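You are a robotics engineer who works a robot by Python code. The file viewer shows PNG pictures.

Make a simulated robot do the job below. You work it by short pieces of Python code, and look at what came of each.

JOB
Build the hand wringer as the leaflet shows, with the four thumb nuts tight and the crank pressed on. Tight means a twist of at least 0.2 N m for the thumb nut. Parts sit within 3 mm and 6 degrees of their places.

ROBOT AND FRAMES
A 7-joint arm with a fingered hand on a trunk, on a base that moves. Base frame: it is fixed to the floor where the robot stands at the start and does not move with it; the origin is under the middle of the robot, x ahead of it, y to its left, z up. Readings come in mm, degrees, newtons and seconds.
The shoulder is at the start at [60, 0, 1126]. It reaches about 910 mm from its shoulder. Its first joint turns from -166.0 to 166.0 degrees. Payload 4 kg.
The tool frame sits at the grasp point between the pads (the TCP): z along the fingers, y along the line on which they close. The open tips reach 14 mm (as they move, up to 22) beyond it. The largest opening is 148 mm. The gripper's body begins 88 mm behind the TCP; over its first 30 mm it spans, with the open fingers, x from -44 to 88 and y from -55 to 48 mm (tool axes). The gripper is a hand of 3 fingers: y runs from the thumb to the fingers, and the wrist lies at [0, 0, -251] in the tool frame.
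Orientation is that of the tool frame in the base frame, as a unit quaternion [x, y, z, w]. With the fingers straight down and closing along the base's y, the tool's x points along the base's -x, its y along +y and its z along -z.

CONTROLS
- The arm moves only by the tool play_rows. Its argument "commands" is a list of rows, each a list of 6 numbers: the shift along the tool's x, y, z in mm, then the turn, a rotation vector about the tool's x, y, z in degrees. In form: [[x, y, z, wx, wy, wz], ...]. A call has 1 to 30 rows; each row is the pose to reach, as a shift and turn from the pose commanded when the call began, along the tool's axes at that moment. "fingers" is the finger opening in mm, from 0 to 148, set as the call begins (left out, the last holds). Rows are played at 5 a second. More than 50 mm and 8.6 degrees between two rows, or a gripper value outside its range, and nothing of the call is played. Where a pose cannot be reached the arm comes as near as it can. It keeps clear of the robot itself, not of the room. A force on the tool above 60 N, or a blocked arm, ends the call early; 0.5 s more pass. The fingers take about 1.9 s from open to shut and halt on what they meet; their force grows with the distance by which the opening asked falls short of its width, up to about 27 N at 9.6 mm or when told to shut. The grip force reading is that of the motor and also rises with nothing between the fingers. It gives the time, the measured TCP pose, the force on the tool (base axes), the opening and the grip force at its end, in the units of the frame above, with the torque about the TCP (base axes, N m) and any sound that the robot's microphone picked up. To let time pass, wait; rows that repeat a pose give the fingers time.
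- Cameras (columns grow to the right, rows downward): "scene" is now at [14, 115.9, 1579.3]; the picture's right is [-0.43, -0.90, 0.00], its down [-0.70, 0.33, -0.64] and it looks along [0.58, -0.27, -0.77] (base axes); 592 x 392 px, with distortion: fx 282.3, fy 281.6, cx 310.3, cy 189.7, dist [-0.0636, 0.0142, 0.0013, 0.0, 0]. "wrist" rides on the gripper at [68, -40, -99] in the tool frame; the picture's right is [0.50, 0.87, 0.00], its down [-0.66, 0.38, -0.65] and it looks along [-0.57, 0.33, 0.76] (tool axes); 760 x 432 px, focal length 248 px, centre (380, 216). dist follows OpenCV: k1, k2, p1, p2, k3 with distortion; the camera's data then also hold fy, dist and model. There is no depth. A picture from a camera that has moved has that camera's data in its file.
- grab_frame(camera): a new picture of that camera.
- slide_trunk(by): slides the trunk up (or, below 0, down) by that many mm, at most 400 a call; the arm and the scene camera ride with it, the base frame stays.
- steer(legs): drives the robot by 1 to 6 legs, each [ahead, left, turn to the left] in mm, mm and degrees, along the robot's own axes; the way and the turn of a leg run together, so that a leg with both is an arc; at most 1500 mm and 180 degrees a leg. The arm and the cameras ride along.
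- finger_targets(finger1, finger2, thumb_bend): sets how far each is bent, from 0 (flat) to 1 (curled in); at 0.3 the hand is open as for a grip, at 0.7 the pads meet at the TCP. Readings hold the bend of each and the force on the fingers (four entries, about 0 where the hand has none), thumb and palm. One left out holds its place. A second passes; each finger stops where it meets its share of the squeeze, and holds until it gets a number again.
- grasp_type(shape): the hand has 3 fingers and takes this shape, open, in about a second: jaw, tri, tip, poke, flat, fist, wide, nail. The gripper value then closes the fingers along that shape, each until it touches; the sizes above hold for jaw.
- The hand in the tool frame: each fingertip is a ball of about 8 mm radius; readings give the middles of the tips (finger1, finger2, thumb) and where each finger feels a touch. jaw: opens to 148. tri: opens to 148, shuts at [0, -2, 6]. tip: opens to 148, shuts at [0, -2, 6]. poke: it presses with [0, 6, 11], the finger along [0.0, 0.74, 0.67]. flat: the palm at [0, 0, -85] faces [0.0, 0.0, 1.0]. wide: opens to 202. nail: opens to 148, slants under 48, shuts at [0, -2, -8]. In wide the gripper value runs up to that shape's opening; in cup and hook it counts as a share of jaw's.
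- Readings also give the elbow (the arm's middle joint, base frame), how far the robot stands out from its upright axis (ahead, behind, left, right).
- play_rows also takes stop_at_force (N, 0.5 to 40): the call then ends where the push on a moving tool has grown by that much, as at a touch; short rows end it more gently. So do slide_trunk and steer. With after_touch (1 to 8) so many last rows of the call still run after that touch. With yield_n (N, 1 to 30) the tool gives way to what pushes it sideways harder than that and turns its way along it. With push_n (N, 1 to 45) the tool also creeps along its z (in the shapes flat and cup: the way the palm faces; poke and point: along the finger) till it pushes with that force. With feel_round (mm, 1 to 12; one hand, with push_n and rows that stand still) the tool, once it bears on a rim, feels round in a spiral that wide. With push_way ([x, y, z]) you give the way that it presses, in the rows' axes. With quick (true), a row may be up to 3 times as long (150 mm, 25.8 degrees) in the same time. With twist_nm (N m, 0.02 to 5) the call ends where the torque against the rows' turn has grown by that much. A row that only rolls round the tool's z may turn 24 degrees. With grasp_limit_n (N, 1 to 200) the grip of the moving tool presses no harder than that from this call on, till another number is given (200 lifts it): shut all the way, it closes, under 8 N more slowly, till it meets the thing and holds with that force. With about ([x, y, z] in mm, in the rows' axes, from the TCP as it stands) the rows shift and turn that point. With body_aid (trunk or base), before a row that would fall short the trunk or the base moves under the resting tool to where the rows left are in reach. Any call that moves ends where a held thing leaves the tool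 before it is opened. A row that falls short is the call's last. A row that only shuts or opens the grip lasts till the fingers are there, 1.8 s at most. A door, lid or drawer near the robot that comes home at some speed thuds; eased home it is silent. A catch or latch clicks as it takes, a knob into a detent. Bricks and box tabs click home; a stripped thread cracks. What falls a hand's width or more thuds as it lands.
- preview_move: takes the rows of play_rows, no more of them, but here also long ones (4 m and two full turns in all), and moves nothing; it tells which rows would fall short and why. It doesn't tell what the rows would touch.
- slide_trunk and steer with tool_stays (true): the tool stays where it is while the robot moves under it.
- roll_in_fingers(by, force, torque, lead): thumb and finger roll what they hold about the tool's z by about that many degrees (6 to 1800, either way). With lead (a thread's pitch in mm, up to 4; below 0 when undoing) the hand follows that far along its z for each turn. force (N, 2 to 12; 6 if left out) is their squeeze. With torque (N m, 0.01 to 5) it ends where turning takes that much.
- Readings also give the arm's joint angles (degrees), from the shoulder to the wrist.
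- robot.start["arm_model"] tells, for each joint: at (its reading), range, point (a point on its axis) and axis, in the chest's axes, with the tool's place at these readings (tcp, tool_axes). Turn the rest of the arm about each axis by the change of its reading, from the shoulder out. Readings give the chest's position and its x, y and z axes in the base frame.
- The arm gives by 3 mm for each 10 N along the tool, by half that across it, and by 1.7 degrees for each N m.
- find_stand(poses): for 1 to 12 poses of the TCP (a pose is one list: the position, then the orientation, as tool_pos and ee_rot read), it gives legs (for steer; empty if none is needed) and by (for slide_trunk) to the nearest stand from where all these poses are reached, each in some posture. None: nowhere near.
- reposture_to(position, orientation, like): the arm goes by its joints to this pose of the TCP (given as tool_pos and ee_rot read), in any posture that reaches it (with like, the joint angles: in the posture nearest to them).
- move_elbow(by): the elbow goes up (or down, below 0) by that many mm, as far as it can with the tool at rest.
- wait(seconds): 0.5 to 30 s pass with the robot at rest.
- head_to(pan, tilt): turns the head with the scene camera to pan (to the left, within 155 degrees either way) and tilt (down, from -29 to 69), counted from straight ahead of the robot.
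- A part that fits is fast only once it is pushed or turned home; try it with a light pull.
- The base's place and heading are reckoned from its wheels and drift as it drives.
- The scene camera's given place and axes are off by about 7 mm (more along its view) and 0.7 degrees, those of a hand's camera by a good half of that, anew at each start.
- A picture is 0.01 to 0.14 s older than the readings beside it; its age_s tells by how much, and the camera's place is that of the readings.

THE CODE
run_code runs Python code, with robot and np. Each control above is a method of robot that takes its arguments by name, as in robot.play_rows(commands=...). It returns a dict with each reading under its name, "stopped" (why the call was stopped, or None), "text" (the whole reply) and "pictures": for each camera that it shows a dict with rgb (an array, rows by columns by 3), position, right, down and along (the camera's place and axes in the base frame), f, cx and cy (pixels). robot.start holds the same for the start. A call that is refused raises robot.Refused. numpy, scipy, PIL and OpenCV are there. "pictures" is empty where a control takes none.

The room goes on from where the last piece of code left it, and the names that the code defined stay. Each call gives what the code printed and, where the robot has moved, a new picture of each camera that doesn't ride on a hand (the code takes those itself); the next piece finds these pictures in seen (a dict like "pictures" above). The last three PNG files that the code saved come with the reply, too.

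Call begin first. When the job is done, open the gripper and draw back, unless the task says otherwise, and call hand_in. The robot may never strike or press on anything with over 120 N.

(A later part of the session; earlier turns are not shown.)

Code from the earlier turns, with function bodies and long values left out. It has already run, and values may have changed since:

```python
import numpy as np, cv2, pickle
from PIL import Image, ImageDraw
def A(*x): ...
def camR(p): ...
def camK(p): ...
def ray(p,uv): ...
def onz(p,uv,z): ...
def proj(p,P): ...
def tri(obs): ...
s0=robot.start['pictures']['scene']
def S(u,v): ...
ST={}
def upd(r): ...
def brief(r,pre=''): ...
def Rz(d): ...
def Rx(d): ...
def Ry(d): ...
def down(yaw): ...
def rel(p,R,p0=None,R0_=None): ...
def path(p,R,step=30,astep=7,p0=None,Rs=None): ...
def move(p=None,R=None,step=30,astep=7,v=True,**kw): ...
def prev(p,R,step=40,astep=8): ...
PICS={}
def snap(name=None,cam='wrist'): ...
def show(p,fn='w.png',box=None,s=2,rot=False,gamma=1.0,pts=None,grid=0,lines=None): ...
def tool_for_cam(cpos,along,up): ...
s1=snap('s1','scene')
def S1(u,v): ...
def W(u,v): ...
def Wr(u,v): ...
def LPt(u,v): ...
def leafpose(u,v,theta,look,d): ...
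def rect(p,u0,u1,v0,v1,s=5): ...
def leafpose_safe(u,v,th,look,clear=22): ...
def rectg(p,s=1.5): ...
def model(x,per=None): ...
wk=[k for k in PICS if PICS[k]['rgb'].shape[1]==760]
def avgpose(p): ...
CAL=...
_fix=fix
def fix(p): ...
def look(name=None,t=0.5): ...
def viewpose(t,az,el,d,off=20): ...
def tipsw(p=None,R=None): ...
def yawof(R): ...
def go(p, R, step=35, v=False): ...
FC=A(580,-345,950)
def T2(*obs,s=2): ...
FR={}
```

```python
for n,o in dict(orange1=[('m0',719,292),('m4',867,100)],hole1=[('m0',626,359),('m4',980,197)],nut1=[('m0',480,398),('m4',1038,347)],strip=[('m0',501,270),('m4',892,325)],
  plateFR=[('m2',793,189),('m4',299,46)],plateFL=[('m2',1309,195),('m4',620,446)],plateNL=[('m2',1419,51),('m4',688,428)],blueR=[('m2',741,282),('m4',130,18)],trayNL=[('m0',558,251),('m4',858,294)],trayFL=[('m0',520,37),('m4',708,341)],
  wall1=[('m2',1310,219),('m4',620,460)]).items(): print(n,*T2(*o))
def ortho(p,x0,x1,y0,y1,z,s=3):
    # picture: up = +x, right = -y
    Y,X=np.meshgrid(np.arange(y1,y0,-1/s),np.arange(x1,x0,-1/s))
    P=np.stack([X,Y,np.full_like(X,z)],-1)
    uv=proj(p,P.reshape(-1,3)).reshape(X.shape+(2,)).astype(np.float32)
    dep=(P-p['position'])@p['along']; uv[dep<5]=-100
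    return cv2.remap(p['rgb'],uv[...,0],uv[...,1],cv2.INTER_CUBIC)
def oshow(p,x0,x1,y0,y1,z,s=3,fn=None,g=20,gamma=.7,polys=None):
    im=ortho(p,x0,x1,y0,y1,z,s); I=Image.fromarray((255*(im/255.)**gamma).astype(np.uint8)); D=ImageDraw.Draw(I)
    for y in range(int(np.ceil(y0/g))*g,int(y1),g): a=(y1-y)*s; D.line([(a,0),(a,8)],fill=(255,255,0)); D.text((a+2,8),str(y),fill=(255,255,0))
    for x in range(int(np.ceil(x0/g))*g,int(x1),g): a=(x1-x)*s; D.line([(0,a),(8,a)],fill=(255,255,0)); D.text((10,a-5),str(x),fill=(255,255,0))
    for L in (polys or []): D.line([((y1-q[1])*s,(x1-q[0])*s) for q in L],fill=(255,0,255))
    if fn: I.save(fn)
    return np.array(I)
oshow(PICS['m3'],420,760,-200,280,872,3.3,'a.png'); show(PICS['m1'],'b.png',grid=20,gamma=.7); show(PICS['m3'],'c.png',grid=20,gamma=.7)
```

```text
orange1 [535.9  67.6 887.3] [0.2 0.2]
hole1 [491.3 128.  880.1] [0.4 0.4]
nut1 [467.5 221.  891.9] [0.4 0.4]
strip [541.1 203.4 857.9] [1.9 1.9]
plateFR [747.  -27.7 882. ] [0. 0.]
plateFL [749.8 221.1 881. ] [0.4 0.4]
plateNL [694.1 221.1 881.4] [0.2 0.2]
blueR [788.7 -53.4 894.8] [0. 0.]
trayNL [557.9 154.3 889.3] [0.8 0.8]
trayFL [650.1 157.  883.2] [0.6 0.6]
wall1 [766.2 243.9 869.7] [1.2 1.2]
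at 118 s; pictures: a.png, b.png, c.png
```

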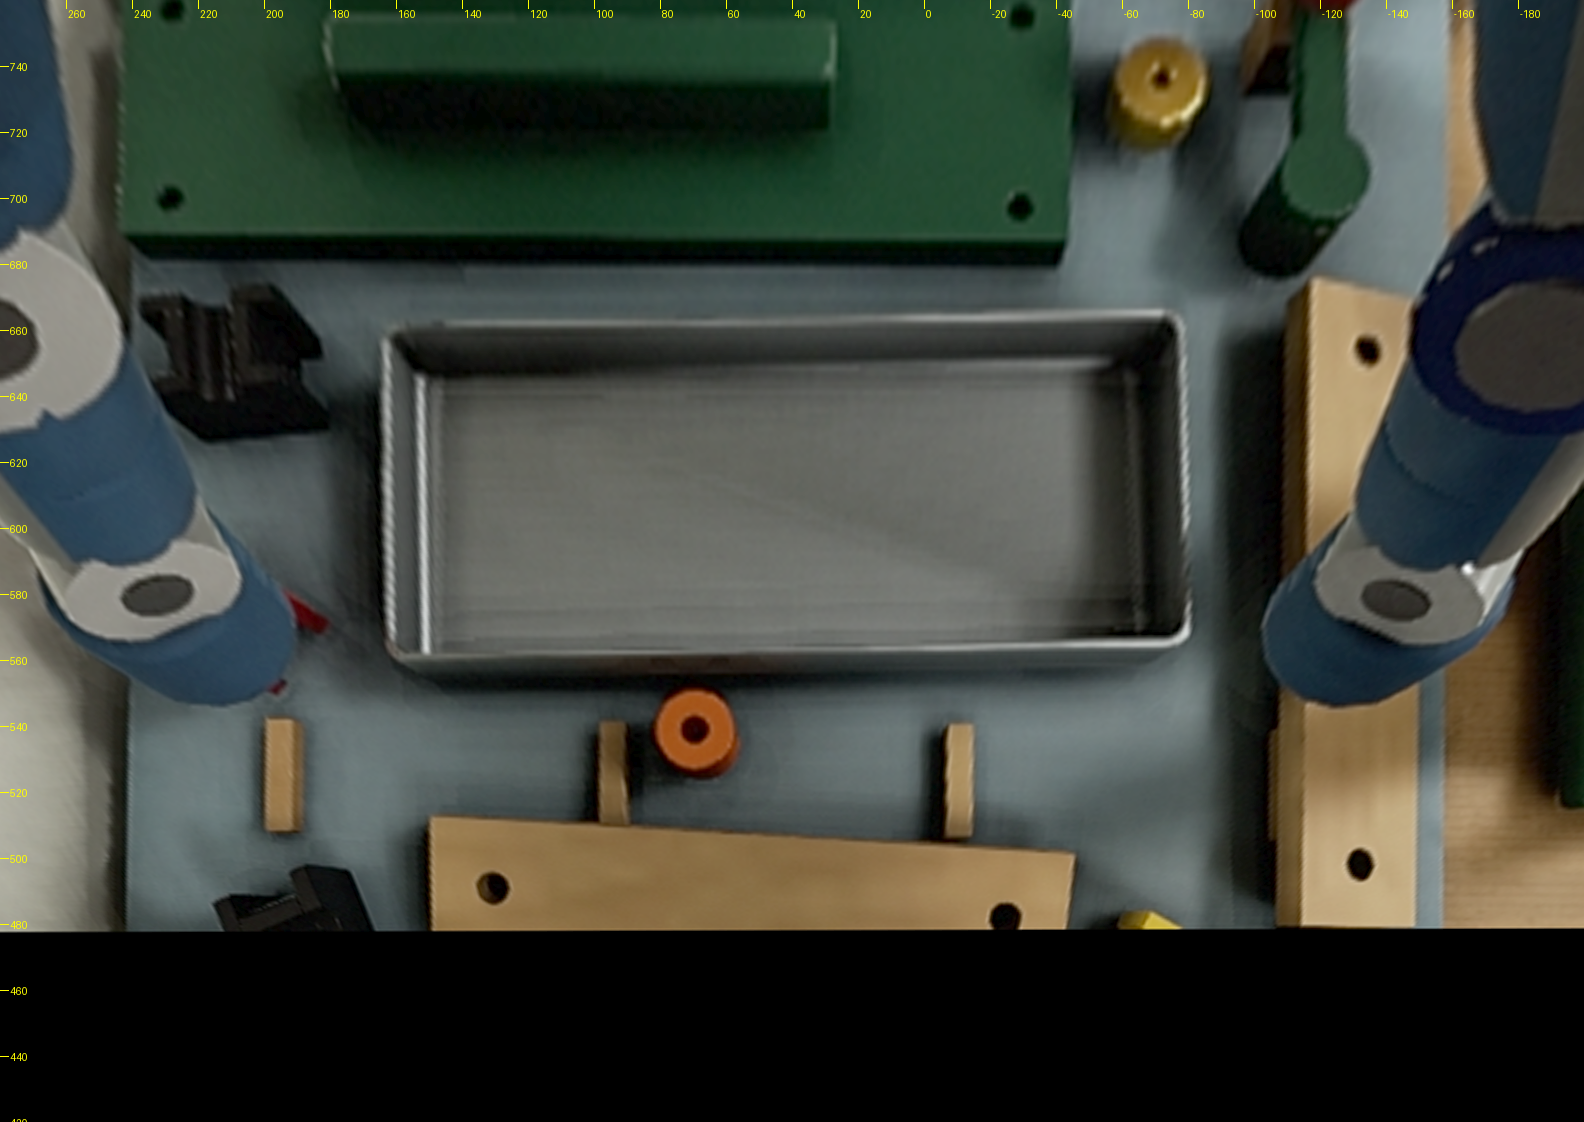

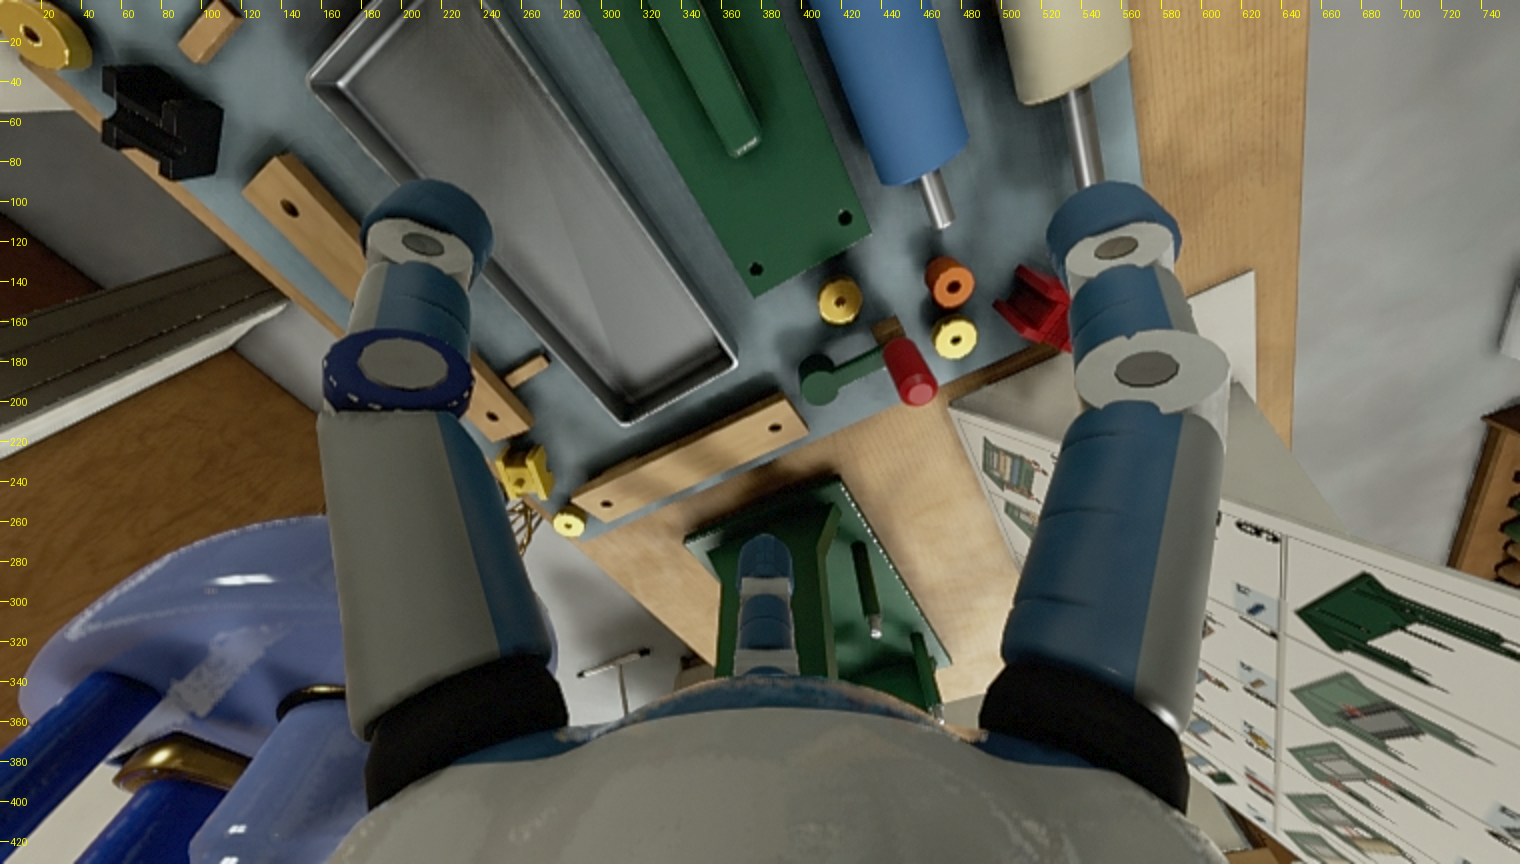

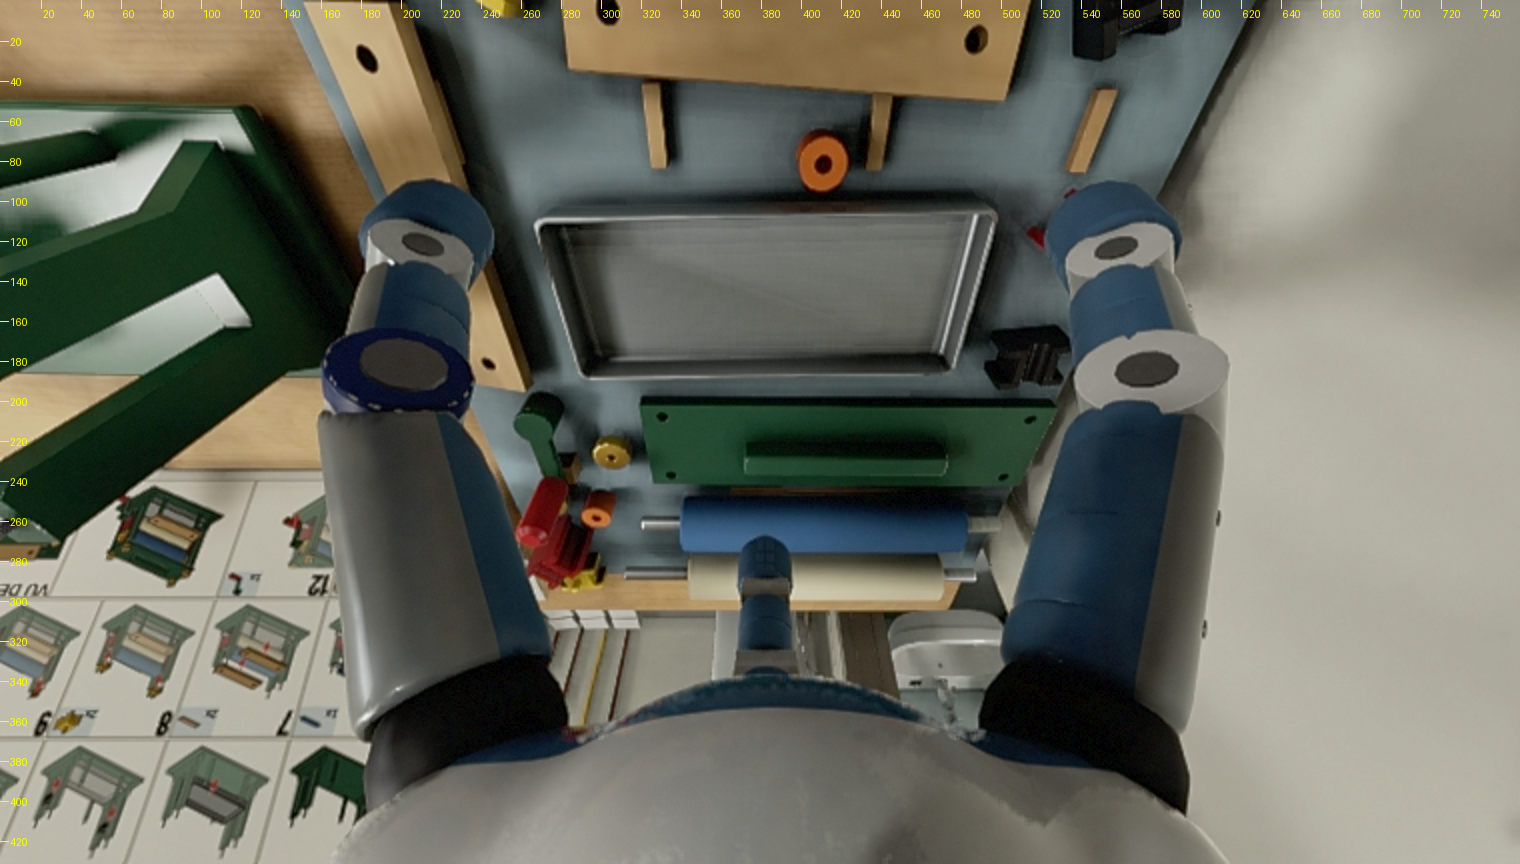

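```python
move([480,0,1150],down(0),v=False)
move([470,-80,1300],down(-90))
upd(robot.head_to(pan=0,tilt=35))
def hold(n=1,**kw):
    return upd(robot.play_rows(commands=[[0,0,0,0,0,0]]*n,**kw))
HS={}
for sh in ('jaw','tri','tip','nail'):
    upd(robot.grasp_type(shape=sh))
    for w in (148,100,70,50,30,15,0):
        r=hold(1,fingers=w); r=upd(robot.wait(seconds=.5))
        print(sh,w,r['grip_width'],r['bend'],r['fingertips'],r['grasp_force'])
        if w in (100,50,30,0): HS[sh,w]=(snap(None,'scene'),fix(snap()))
upd(robot.grasp_type(shape='jaw'))
M=np.vstack([np.hstack([HS[sh,w][0]['rgb'][60:300,200:420] for w in (100,50,30,0)]) for sh in ('jaw','nail')]); show(M,'a.png',s=2.2)
M=np.vstack([np.hstack([HS[sh,w][1]['rgb'][80:400,160:600] for w in (100,50,30,0)]) for sh in ('jaw','tip','nail')]); show(M,'b.png',s=1)
```

```text
p [ 471.   -79.2 1300.5] yaw -90.0 z [-0.007, -0.001, -1.0] F [-0.1  0.3 -0.2] T [0.03, 0.01, 0.01] w 147.9 gf 0.1 stop None
     joints allow a turn about the tool's z of: [140.0, -240.0]
jaw 148 147.9 [0.3, 0.3, 0.3] [[71.0, 41.5, 6.0], [-71.6, 40.9, 6.1], [-0.1, -82.0, 6.7]] 0.0
jaw 100 99.5 [0.43, 0.43, 0.44] [[50.7, 28.9, 6.1], [-49.4, 29.3, 5.3], [-0.4, -59.1, 6.3]] 0.0
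jaw 70 70.0 [0.51, 0.51, 0.51] [[36.8, 21.1, 6.3], [-37.5, 21.8, 6.4], [0.1, -42.5, 6.1]] 0.2
jaw 50 50.5 [0.56, 0.56, 0.56] [[28.4, 17.2, 5.8], [-28.9, 17.7, 6.0], [-0.1, -32.8, 5.8]] 0.0
jaw 30 30.9 [0.62, 0.62, 0.62] [[20.1, 10.7, 5.2], [-19.5, 10.8, 5.6], [0.6, -23.0, 5.5]] 0.1
jaw 15 14.0 [0.66, 0.66, 0.66] [[12.7, 7.9, 5.9], [-13.5, 8.7, 5.8], [-0.3, -14.6, 6.5]] 0.0
jaw 0 0.0 [0.71, 0.71, 0.7] [[4.9, 3.0, 5.5], [-5.0, 3.6, 6.0], [-0.1, -4.9, 6.1]] 27.0
tri 148 147.5 [0.3, 0.3, 0.3] [[71.8, 40.6, 5.9], [-71.2, 40.8, 6.7], [-0.5, -81.9, 5.8]] 0.1
tri 100 99.2 [0.43, 0.43, 0.44] [[50.1, 28.8, 6.1], [-49.9, 28.9, 5.0], [-0.2, -57.8, 5.6]] 0.0
tri 70 69.4 [0.51, 0.51, 0.51] [[37.0, 22.3, 5.6], [-36.9, 21.7, 5.9], [0.0, -41.8, 6.3]] 0.1
tri 50 50.0 [0.57, 0.56, 0.56] [[27.9, 15.9, 6.0], [-29.1, 15.9, 5.4], [0.1, -33.3, 6.2]] 0.0
tri 30 28.9 [0.62, 0.62, 0.62] [[20.2, 10.9, 5.5], [-20.0, 12.4, 5.4], [-0.8, -23.4, 5.6]] 0.1
tri 15 13.7 [0.66, 0.66, 0.66] [[13.8, 7.3, 5.8], [-12.9, 7.6, 6.1], [-0.2, -14.6, 5.7]] 0.1
tri 0 0.1 [0.71, 0.7, 0.7] [[6.1, 3.9, 5.6], [-5.4, 3.7, 7.1], [-0.2, -5.1, 6.2]] 27.3
tip 148 147.3 [0.3, 0.3, 0.3] [[71.4, 40.5, 6.5], [-71.5, 40.7, 5.7], [0.7, -81.9, 5.7]] 0.0
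tip 100 98.8 [0.43, 0.43, 0.44] [[50.3, 29.1, 5.4], [-50.3, 28.5, 6.0], [0.0, -58.7, 5.4]] 0.1
tip 70 69.7 [0.51, 0.51, 0.51] [[37.5, 20.8, 6.6], [-37.0, 20.7, 5.4], [0.3, -42.2, 4.9]] 0.1
tip 50 49.9 [0.57, 0.57, 0.57] [[27.9, 16.6, 6.6], [-27.4, 16.2, 5.0], [-0.6, -33.6, 6.7]] 0.1
tip 30 29.6 [0.62, 0.62, 0.62] [[20.1, 11.0, 5.5], [-19.7, 11.1, 5.9], [-0.8, -23.2, 6.2]] 0.0
tip 15 14.5 [0.66, 0.66, 0.66] [[13.1, 7.0, 6.5], [-13.3, 7.7, 6.3], [0.3, -15.0, 6.2]] 0.0
tip 0 0.1 [0.71, 0.71, 0.7] [[4.5, 4.1, 4.6], [-5.2, 3.9, 6.5], [0.1, -5.0, 6.7]] 26.6
nail 148 148.0 [0.3, 0.3, 0.3] [[71.1, 41.6, 5.4], [-71.5, 40.9, 6.1], [0.0, -82.4, 5.8]] 0.1
nail 100 99.9 [0.43, 0.43, 0.44] [[50.3, 28.9, 6.0], [-49.8, 29.2, 6.7], [0.0, -58.2, 5.8]] 0.0
nail 70 69.7 [0.51, 0.52, 0.49] [[36.6, 22.1, 4.7], [-36.4, 20.7, 5.3], [0.0, -43.4, 4.0]] 0.1
nail 50 50.2 [0.6, 0.6, 0.49] [[27.9, 16.6, -7.4], [-27.7, 15.4, -7.6], [0.3, -32.5, -6.5]] 0.0
nail 30 29.3 [0.67, 0.67, 0.55] [[20.2, 10.9, -7.6], [-19.8, 11.1, -8.4], [0.4, -23.0, -8.2]] 0.1
nail 15 15.1 [0.72, 0.71, 0.59] [[12.9, 6.8, -7.5], [-13.0, 8.7, -8.3], [0.0, -16.2, -8.2]] 0.0
nail 0 0.0 [0.75, 0.75, 0.84] [[5.0, 4.4, -8.9], [-5.8, 3.1, -9.1], [-0.2, -4.9, -8.5]] 27.4
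at 177 s; pictures: scene, a.png, b.png
```

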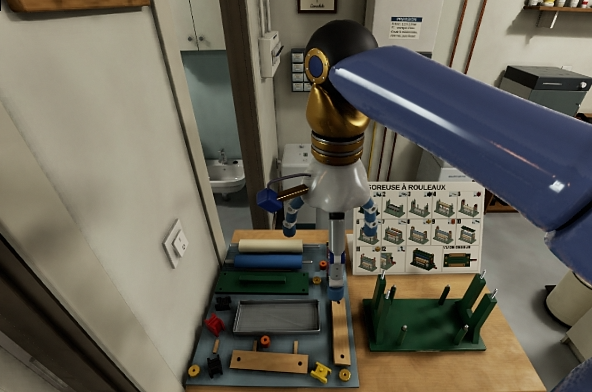

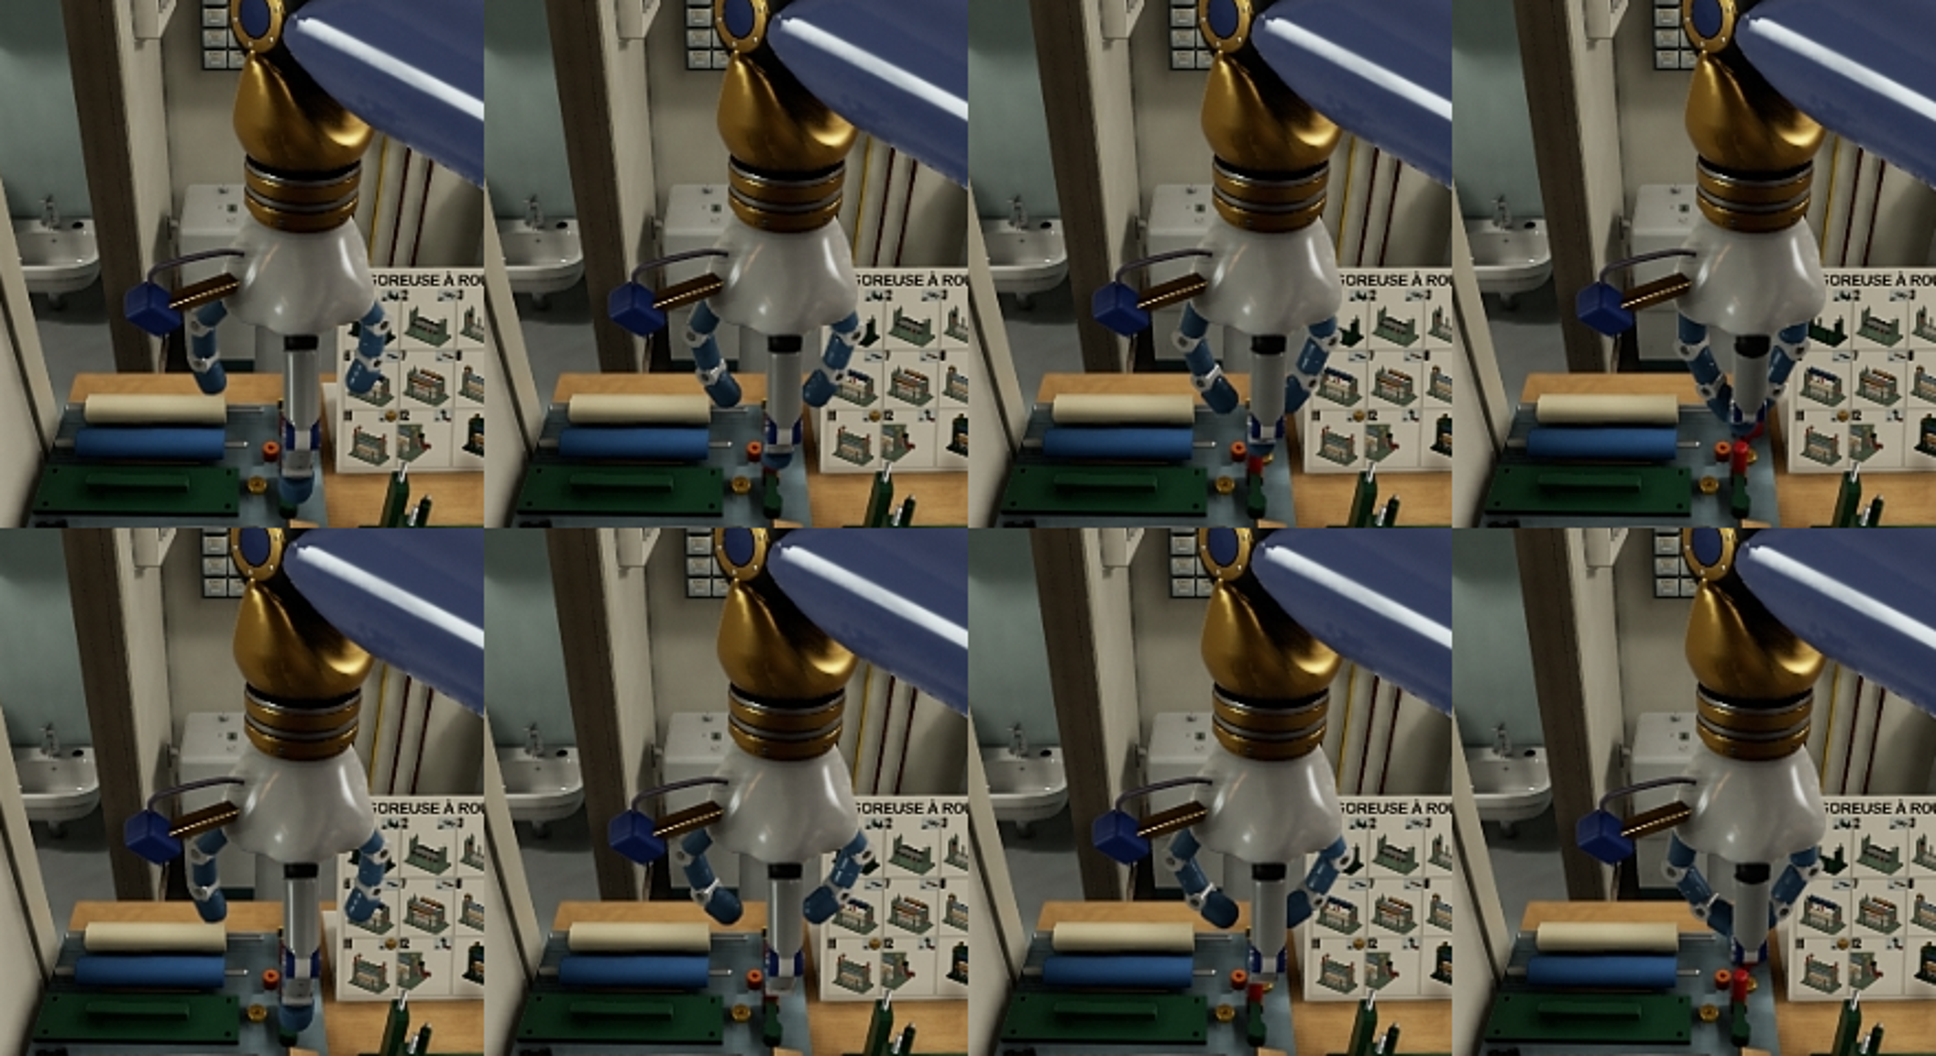

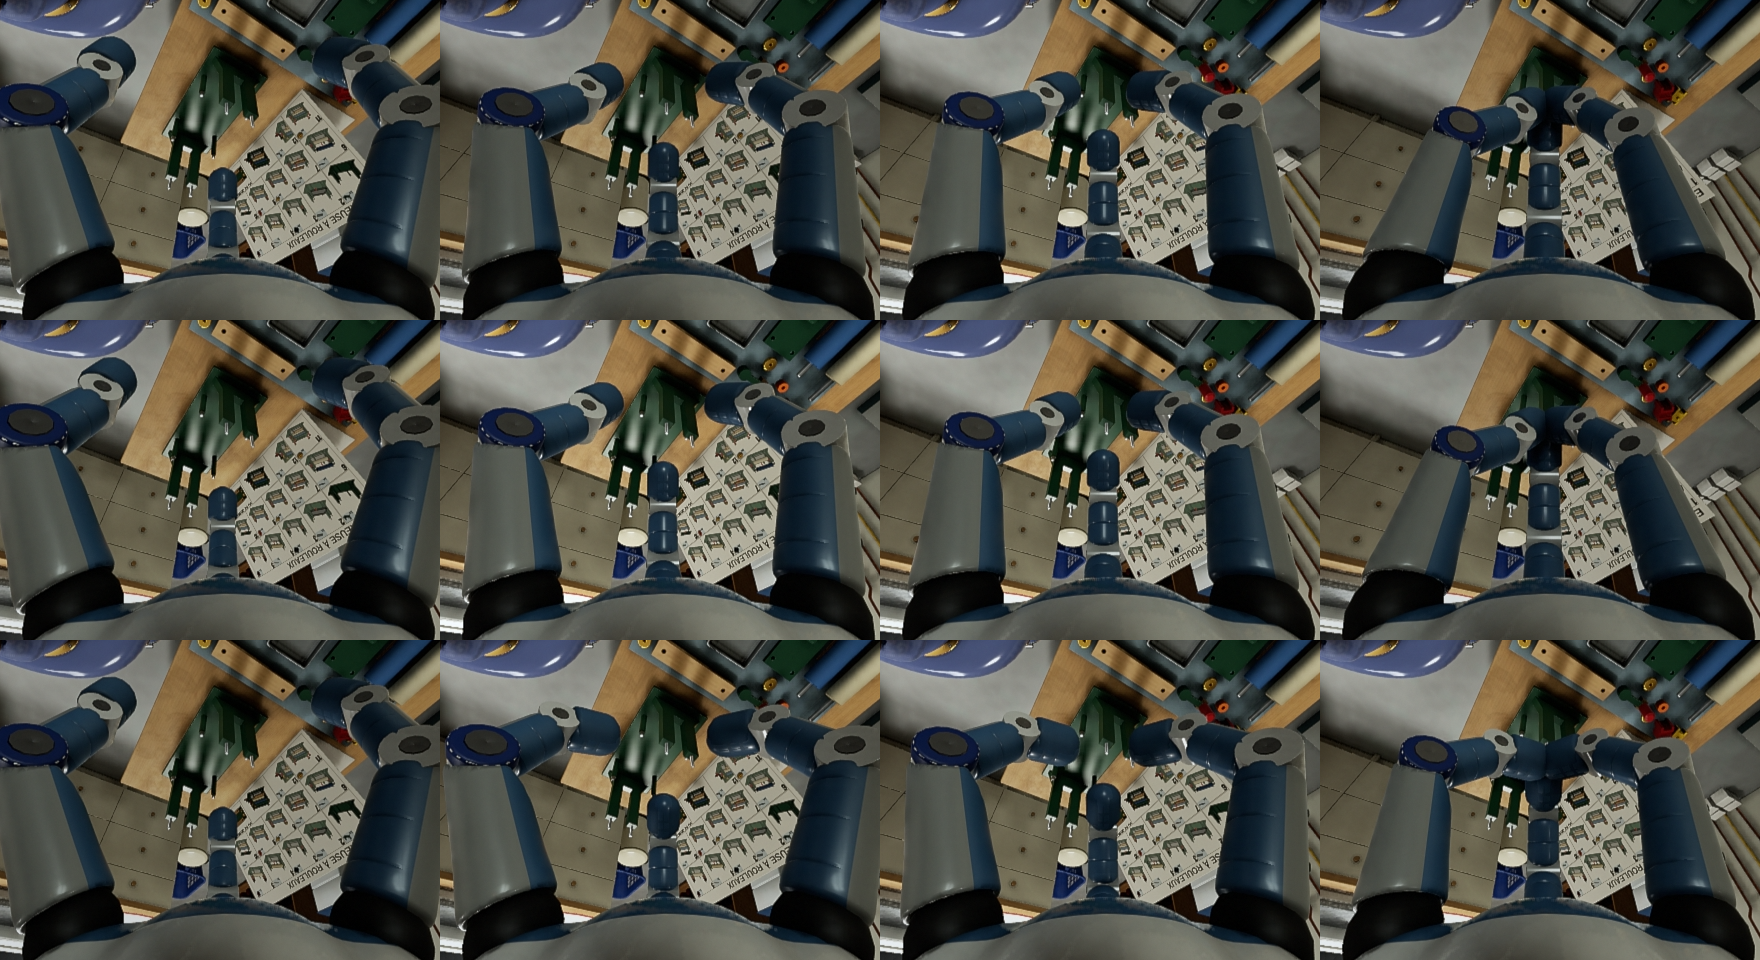

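```python
def toolray(p,uv):
    o,v=ray(p,uv); return p['aR'].T@(o-p['ap']), p['aR'].T@v
def onthumb(p,uv,x=9):
    o,v=toolray(p,uv); return o+v*(x-o[0])/v[0]
for w,j1,j2 in [(100,(24,102),(99,62)),(50,(519-440,104),(592-440,92)),(30,(979-880,108),(1047-880,92)),(0,(1463-1320,120),(1520-1320,108))]:
    p=HS['jaw',w][1]; print(w,onthumb(p,(160+j1[0],80+j1[1])),onthumb(p,(160+j2[0],80+j2[1]),8))
print(148,onthumb(PICS['m3'],(201,181)),onthumb(PICS['m3'],(211,122),8),onthumb(PICS['m3'],(228,355),8))
upd(robot.head_to(pan=-5,tilt=50))
move([500,-20,1100],down(-60),v=False)
for nm,t,az,el,d in [('y0',[470,-72,880],-90,80,190),('y1',[470,-72,880],-170,55,190),('k0',[480,180,880],45,70,190),('k1',[575,203,890],60,60,195),('k2',[645,205,880],75,70,195)]:
    p,R=viewpose(t,az,el,d); tw=tipsw(p,R); print(nm,p,tw[:,2].min(),tw[:,1].max(),yawof(R),p-251*R[:,2])
```

```text
100 [  9.  -70.1 -49.5] [  8.  -62.5 -13.9]
50 [  9.  -58.7 -42. ] [  8.  -39.6 -17.6]
30 [  9.  -53.2 -40.2] [  8.  -33.7 -12.7]
0 [  9.  -38.9 -37.3] [  8.  -17.4 -13.2]
148 [  9.  -67.2 -46.8] [  8.  -79.4 -15.2] [  8.  -41.5 -88.5]
y0 [470.3 -98.4 954.3] 933.0728397182336 -56.95364716849587 -119.52243182627494 [ 470.2 -145.7 1200.8]
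y1 [477.4 -71.  958.5] 942.8327841875092 5.512845799297708 -199.20070894193324 [ 537.8  -60.2 1201.9]
k0 [489.1 189.5 957.8] 950.6745967082627 247.30851146664094 15.038724247043964 [ 491.8  192.  1208.8]
k1 [573.2 200.5 973.2] 960.8847250115426 271.38740055854623 30.35605175965923 [ 553.3  165.8 1221. ]
k2 [647.7 216.1 962.5] 955.3730598121924 295.2881037912954 45.03872424704397 [ 648.8  219.6 1213.5]
at 180 s; pictures: scene
```

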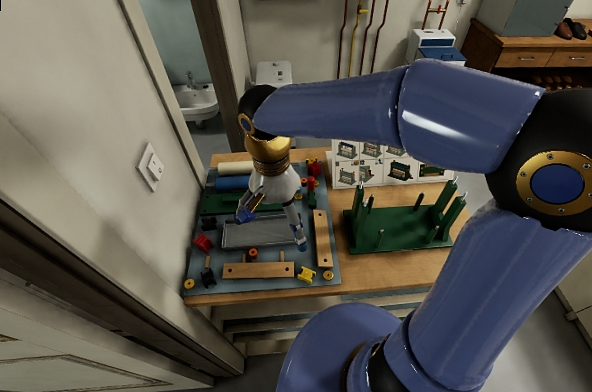

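```python
sc=snap('s2','scene')
show(sc,'a.png',box=(120,120,220,220),s=7,grid=10); show(s1,'b.png',box=(90,140,190,240),s=7,grid=10); show(s0,'c.png',box=(110,100,210,200),s=7,grid=10)
M=np.hstack([np.array(Image.open(f)) for f in ('a.png','b.png','c.png')]); show(M,'m.png',s=.9)
show(PICS['m4'],'a.png',box=(260,140,560,260),s=6,grid=10,gamma=.5)
show(PICS['m3'],'b.png',box=(460,0,700,220),s=6,grid=10,gamma=.5)
```

```text
at 180 s; pictures: m.png, a.png, b.png
```

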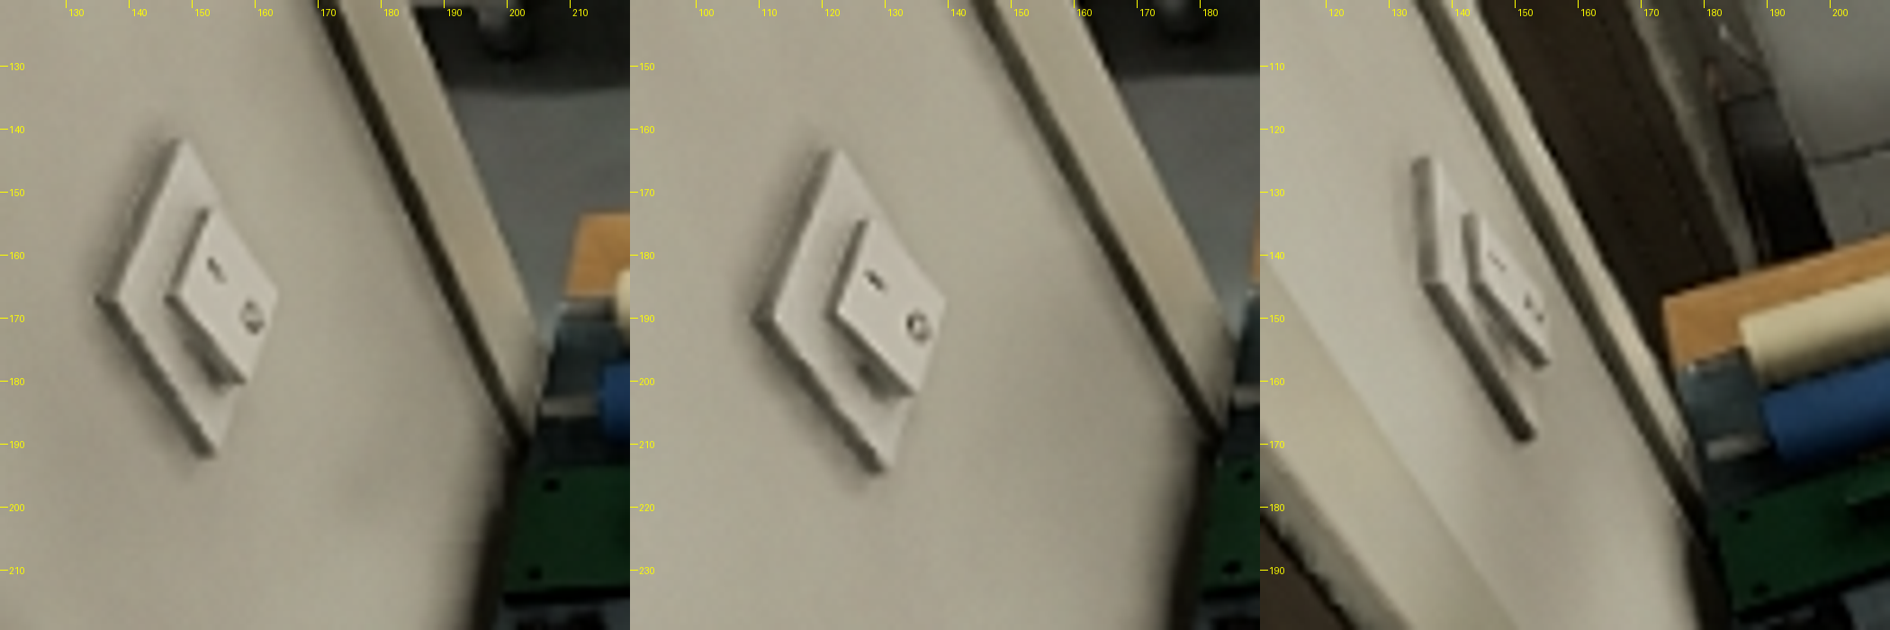

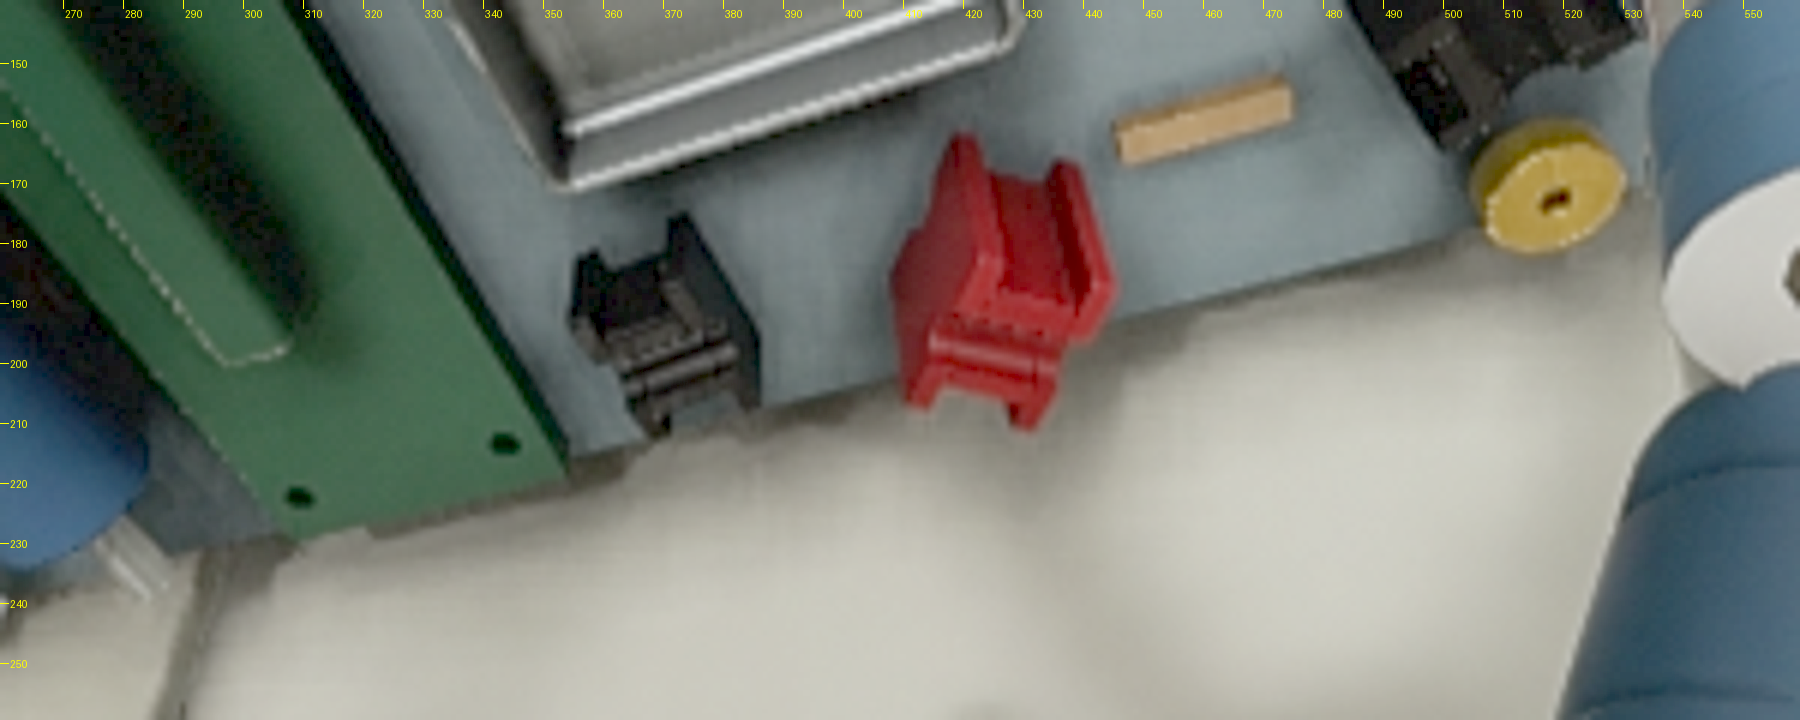

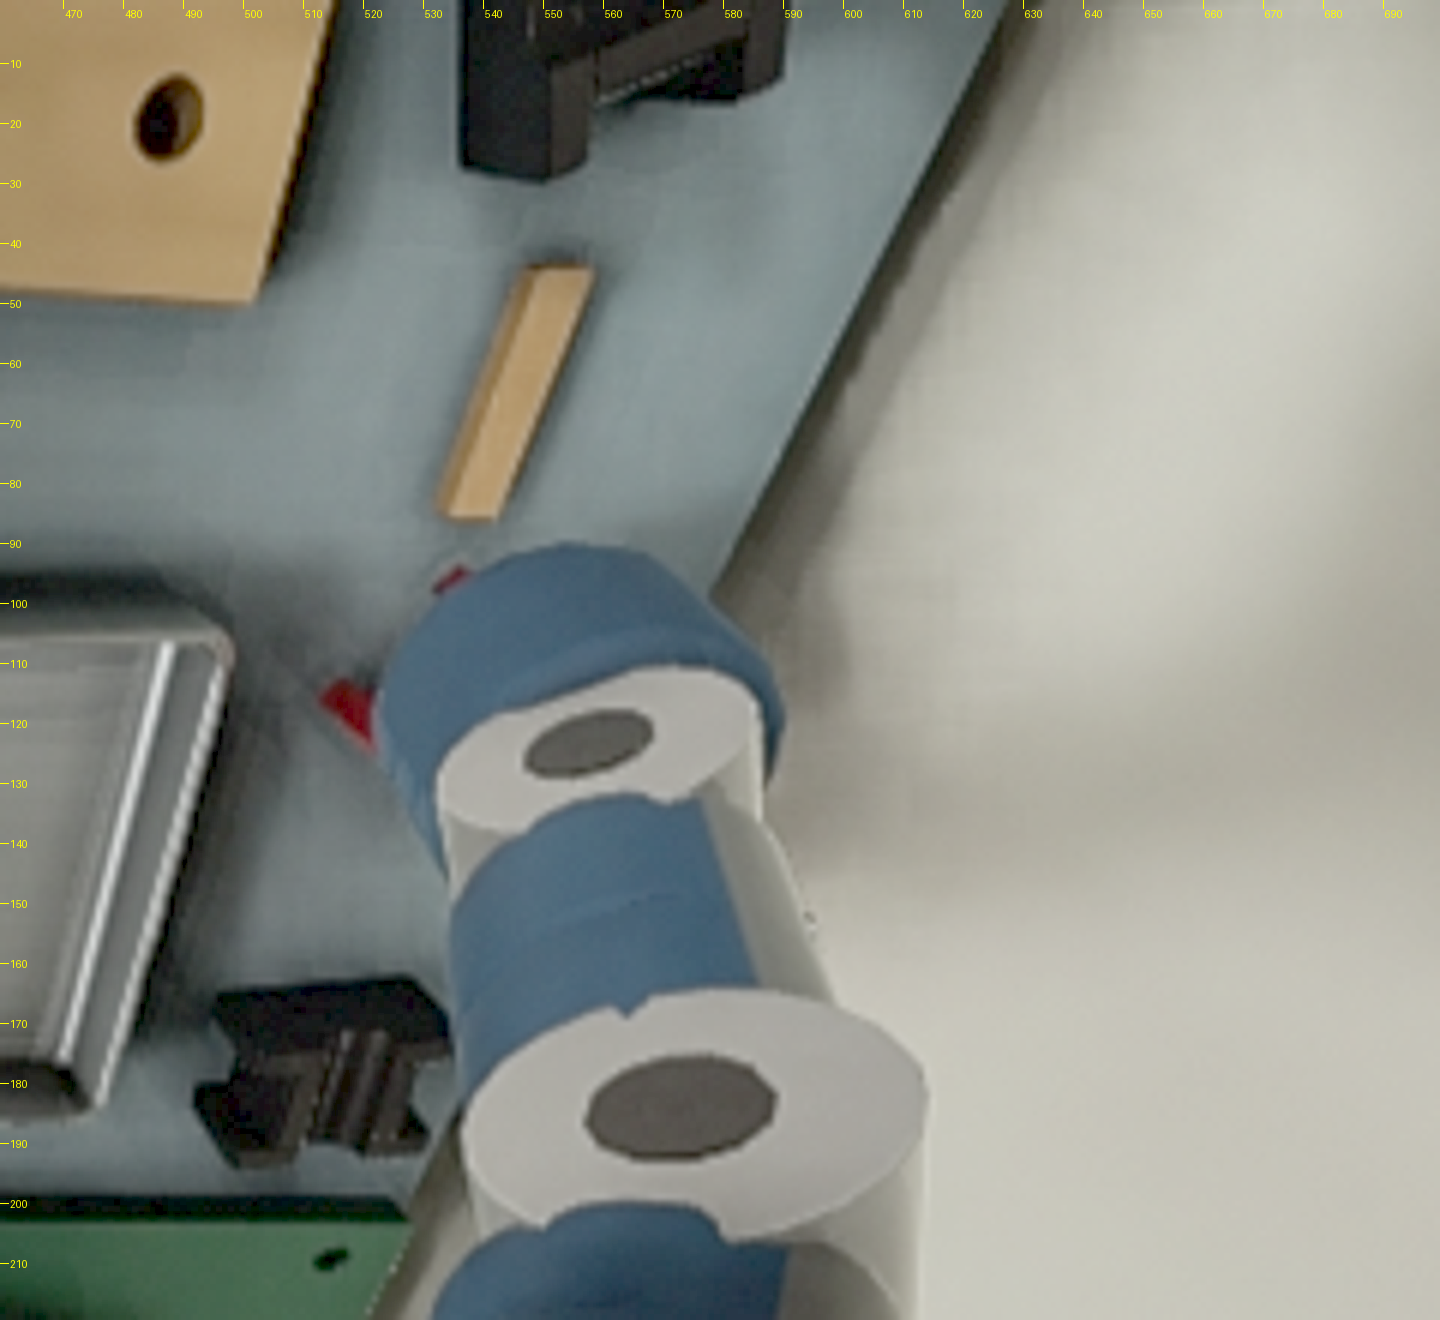

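```python
def Ma(u,v): return (120+u/.9/7-.5,120+v/.9/7-.5)
def Mb(u,v): return (90+(u/.9-700)/7-.5,140+v/.9/7-.5)
def Mc(u,v): return (110+(u/.9-1400)/7-.5,100+v/.9/7-.5)
for n,a,b,c in [('near top wall',(97,297),(752,318),(1422,284)),('far top',(180,140),(833,148),(1428,157)),('near bottom',(212,457),(882,472),(1532,436)),('rocker',(243,380),(915,393),(1549,361))]:
    print(n,tri([(sc,Ma(*a)),(s1,Mb(*b)),(s0,Mc(*c))]))
print('table left edge',onz(PICS['m3'],(460+1003/6,0),860),onz(PICS['m3'],(460+710/6,595/6),860),onz(PICS['m4'],(260+1110/6,140+322/6),860),onz(PICS['m4'],(260+570/6,140+457/6),860))
p,R=tool_for_cam([470,0,1170],[.3,1,-.35],[0,0,-1]); print(p,tipsw(p,R),p-251*R[:,2]); print(prev(p,R))
```

```text
near top wall (array([ 569.4,  258.6, 1196. ]), array([0.4, 0.3, 0.7]))
far top (array([ 643.1,  253.3, 1196.7]), array([0.6, 0.6, 0.1]))
near bottom (array([ 564.4,  251.9, 1123.8]), array([1.2, 0.3, 1.5]))
rocker (array([ 582.1,  238. , 1140.9]), array([0.4, 0.7, 0.8]))
table left edge [478.  250.9 860. ] [557.9 250.9 860. ] [551.9 252.5 860. ] [691.3 250.9 860. ]
[ 504.   114.3 1124.8] [[ 426.   103.3 1099.5]
 [ 525.4  184.8 1161.6]
 [ 562.8   63.2 1099. ]] [ 467.4   -8.2 1340.8]
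every row is in reach
fingertips at the last pose, as now bent (base frame): [[426.0, 106.0, 1099.0], [524.0, 187.0, 1162.0], [562.0, 65.0, 1099.0]]
at 180 s; pictures: scene
```

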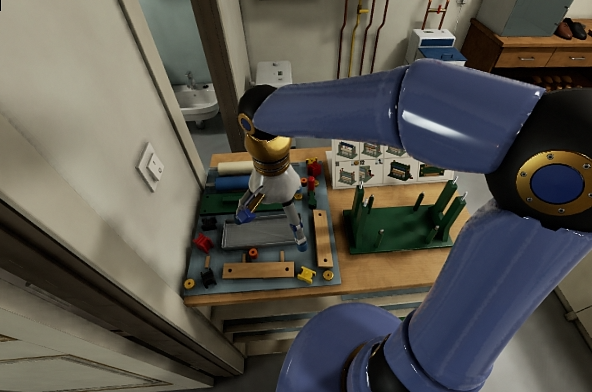

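```python
p,R=tool_for_cam([470,-10,1200],[.3,1,-.1],[0,0,-1]); go(p,R); look('wa')
p,R=tool_for_cam([680,-10,1180],[-.1,1,-.1],[0,0,-1]); go(p,R); look('wb')
show(PICS['wa'],'a.png',box=(200,0,560,300),s=4,grid=10); show(PICS['wb'],'b.png',box=(200,0,560,300),s=4,grid=10)
```

```text
at 186 s; pictures: scene, a.png, b.png
```

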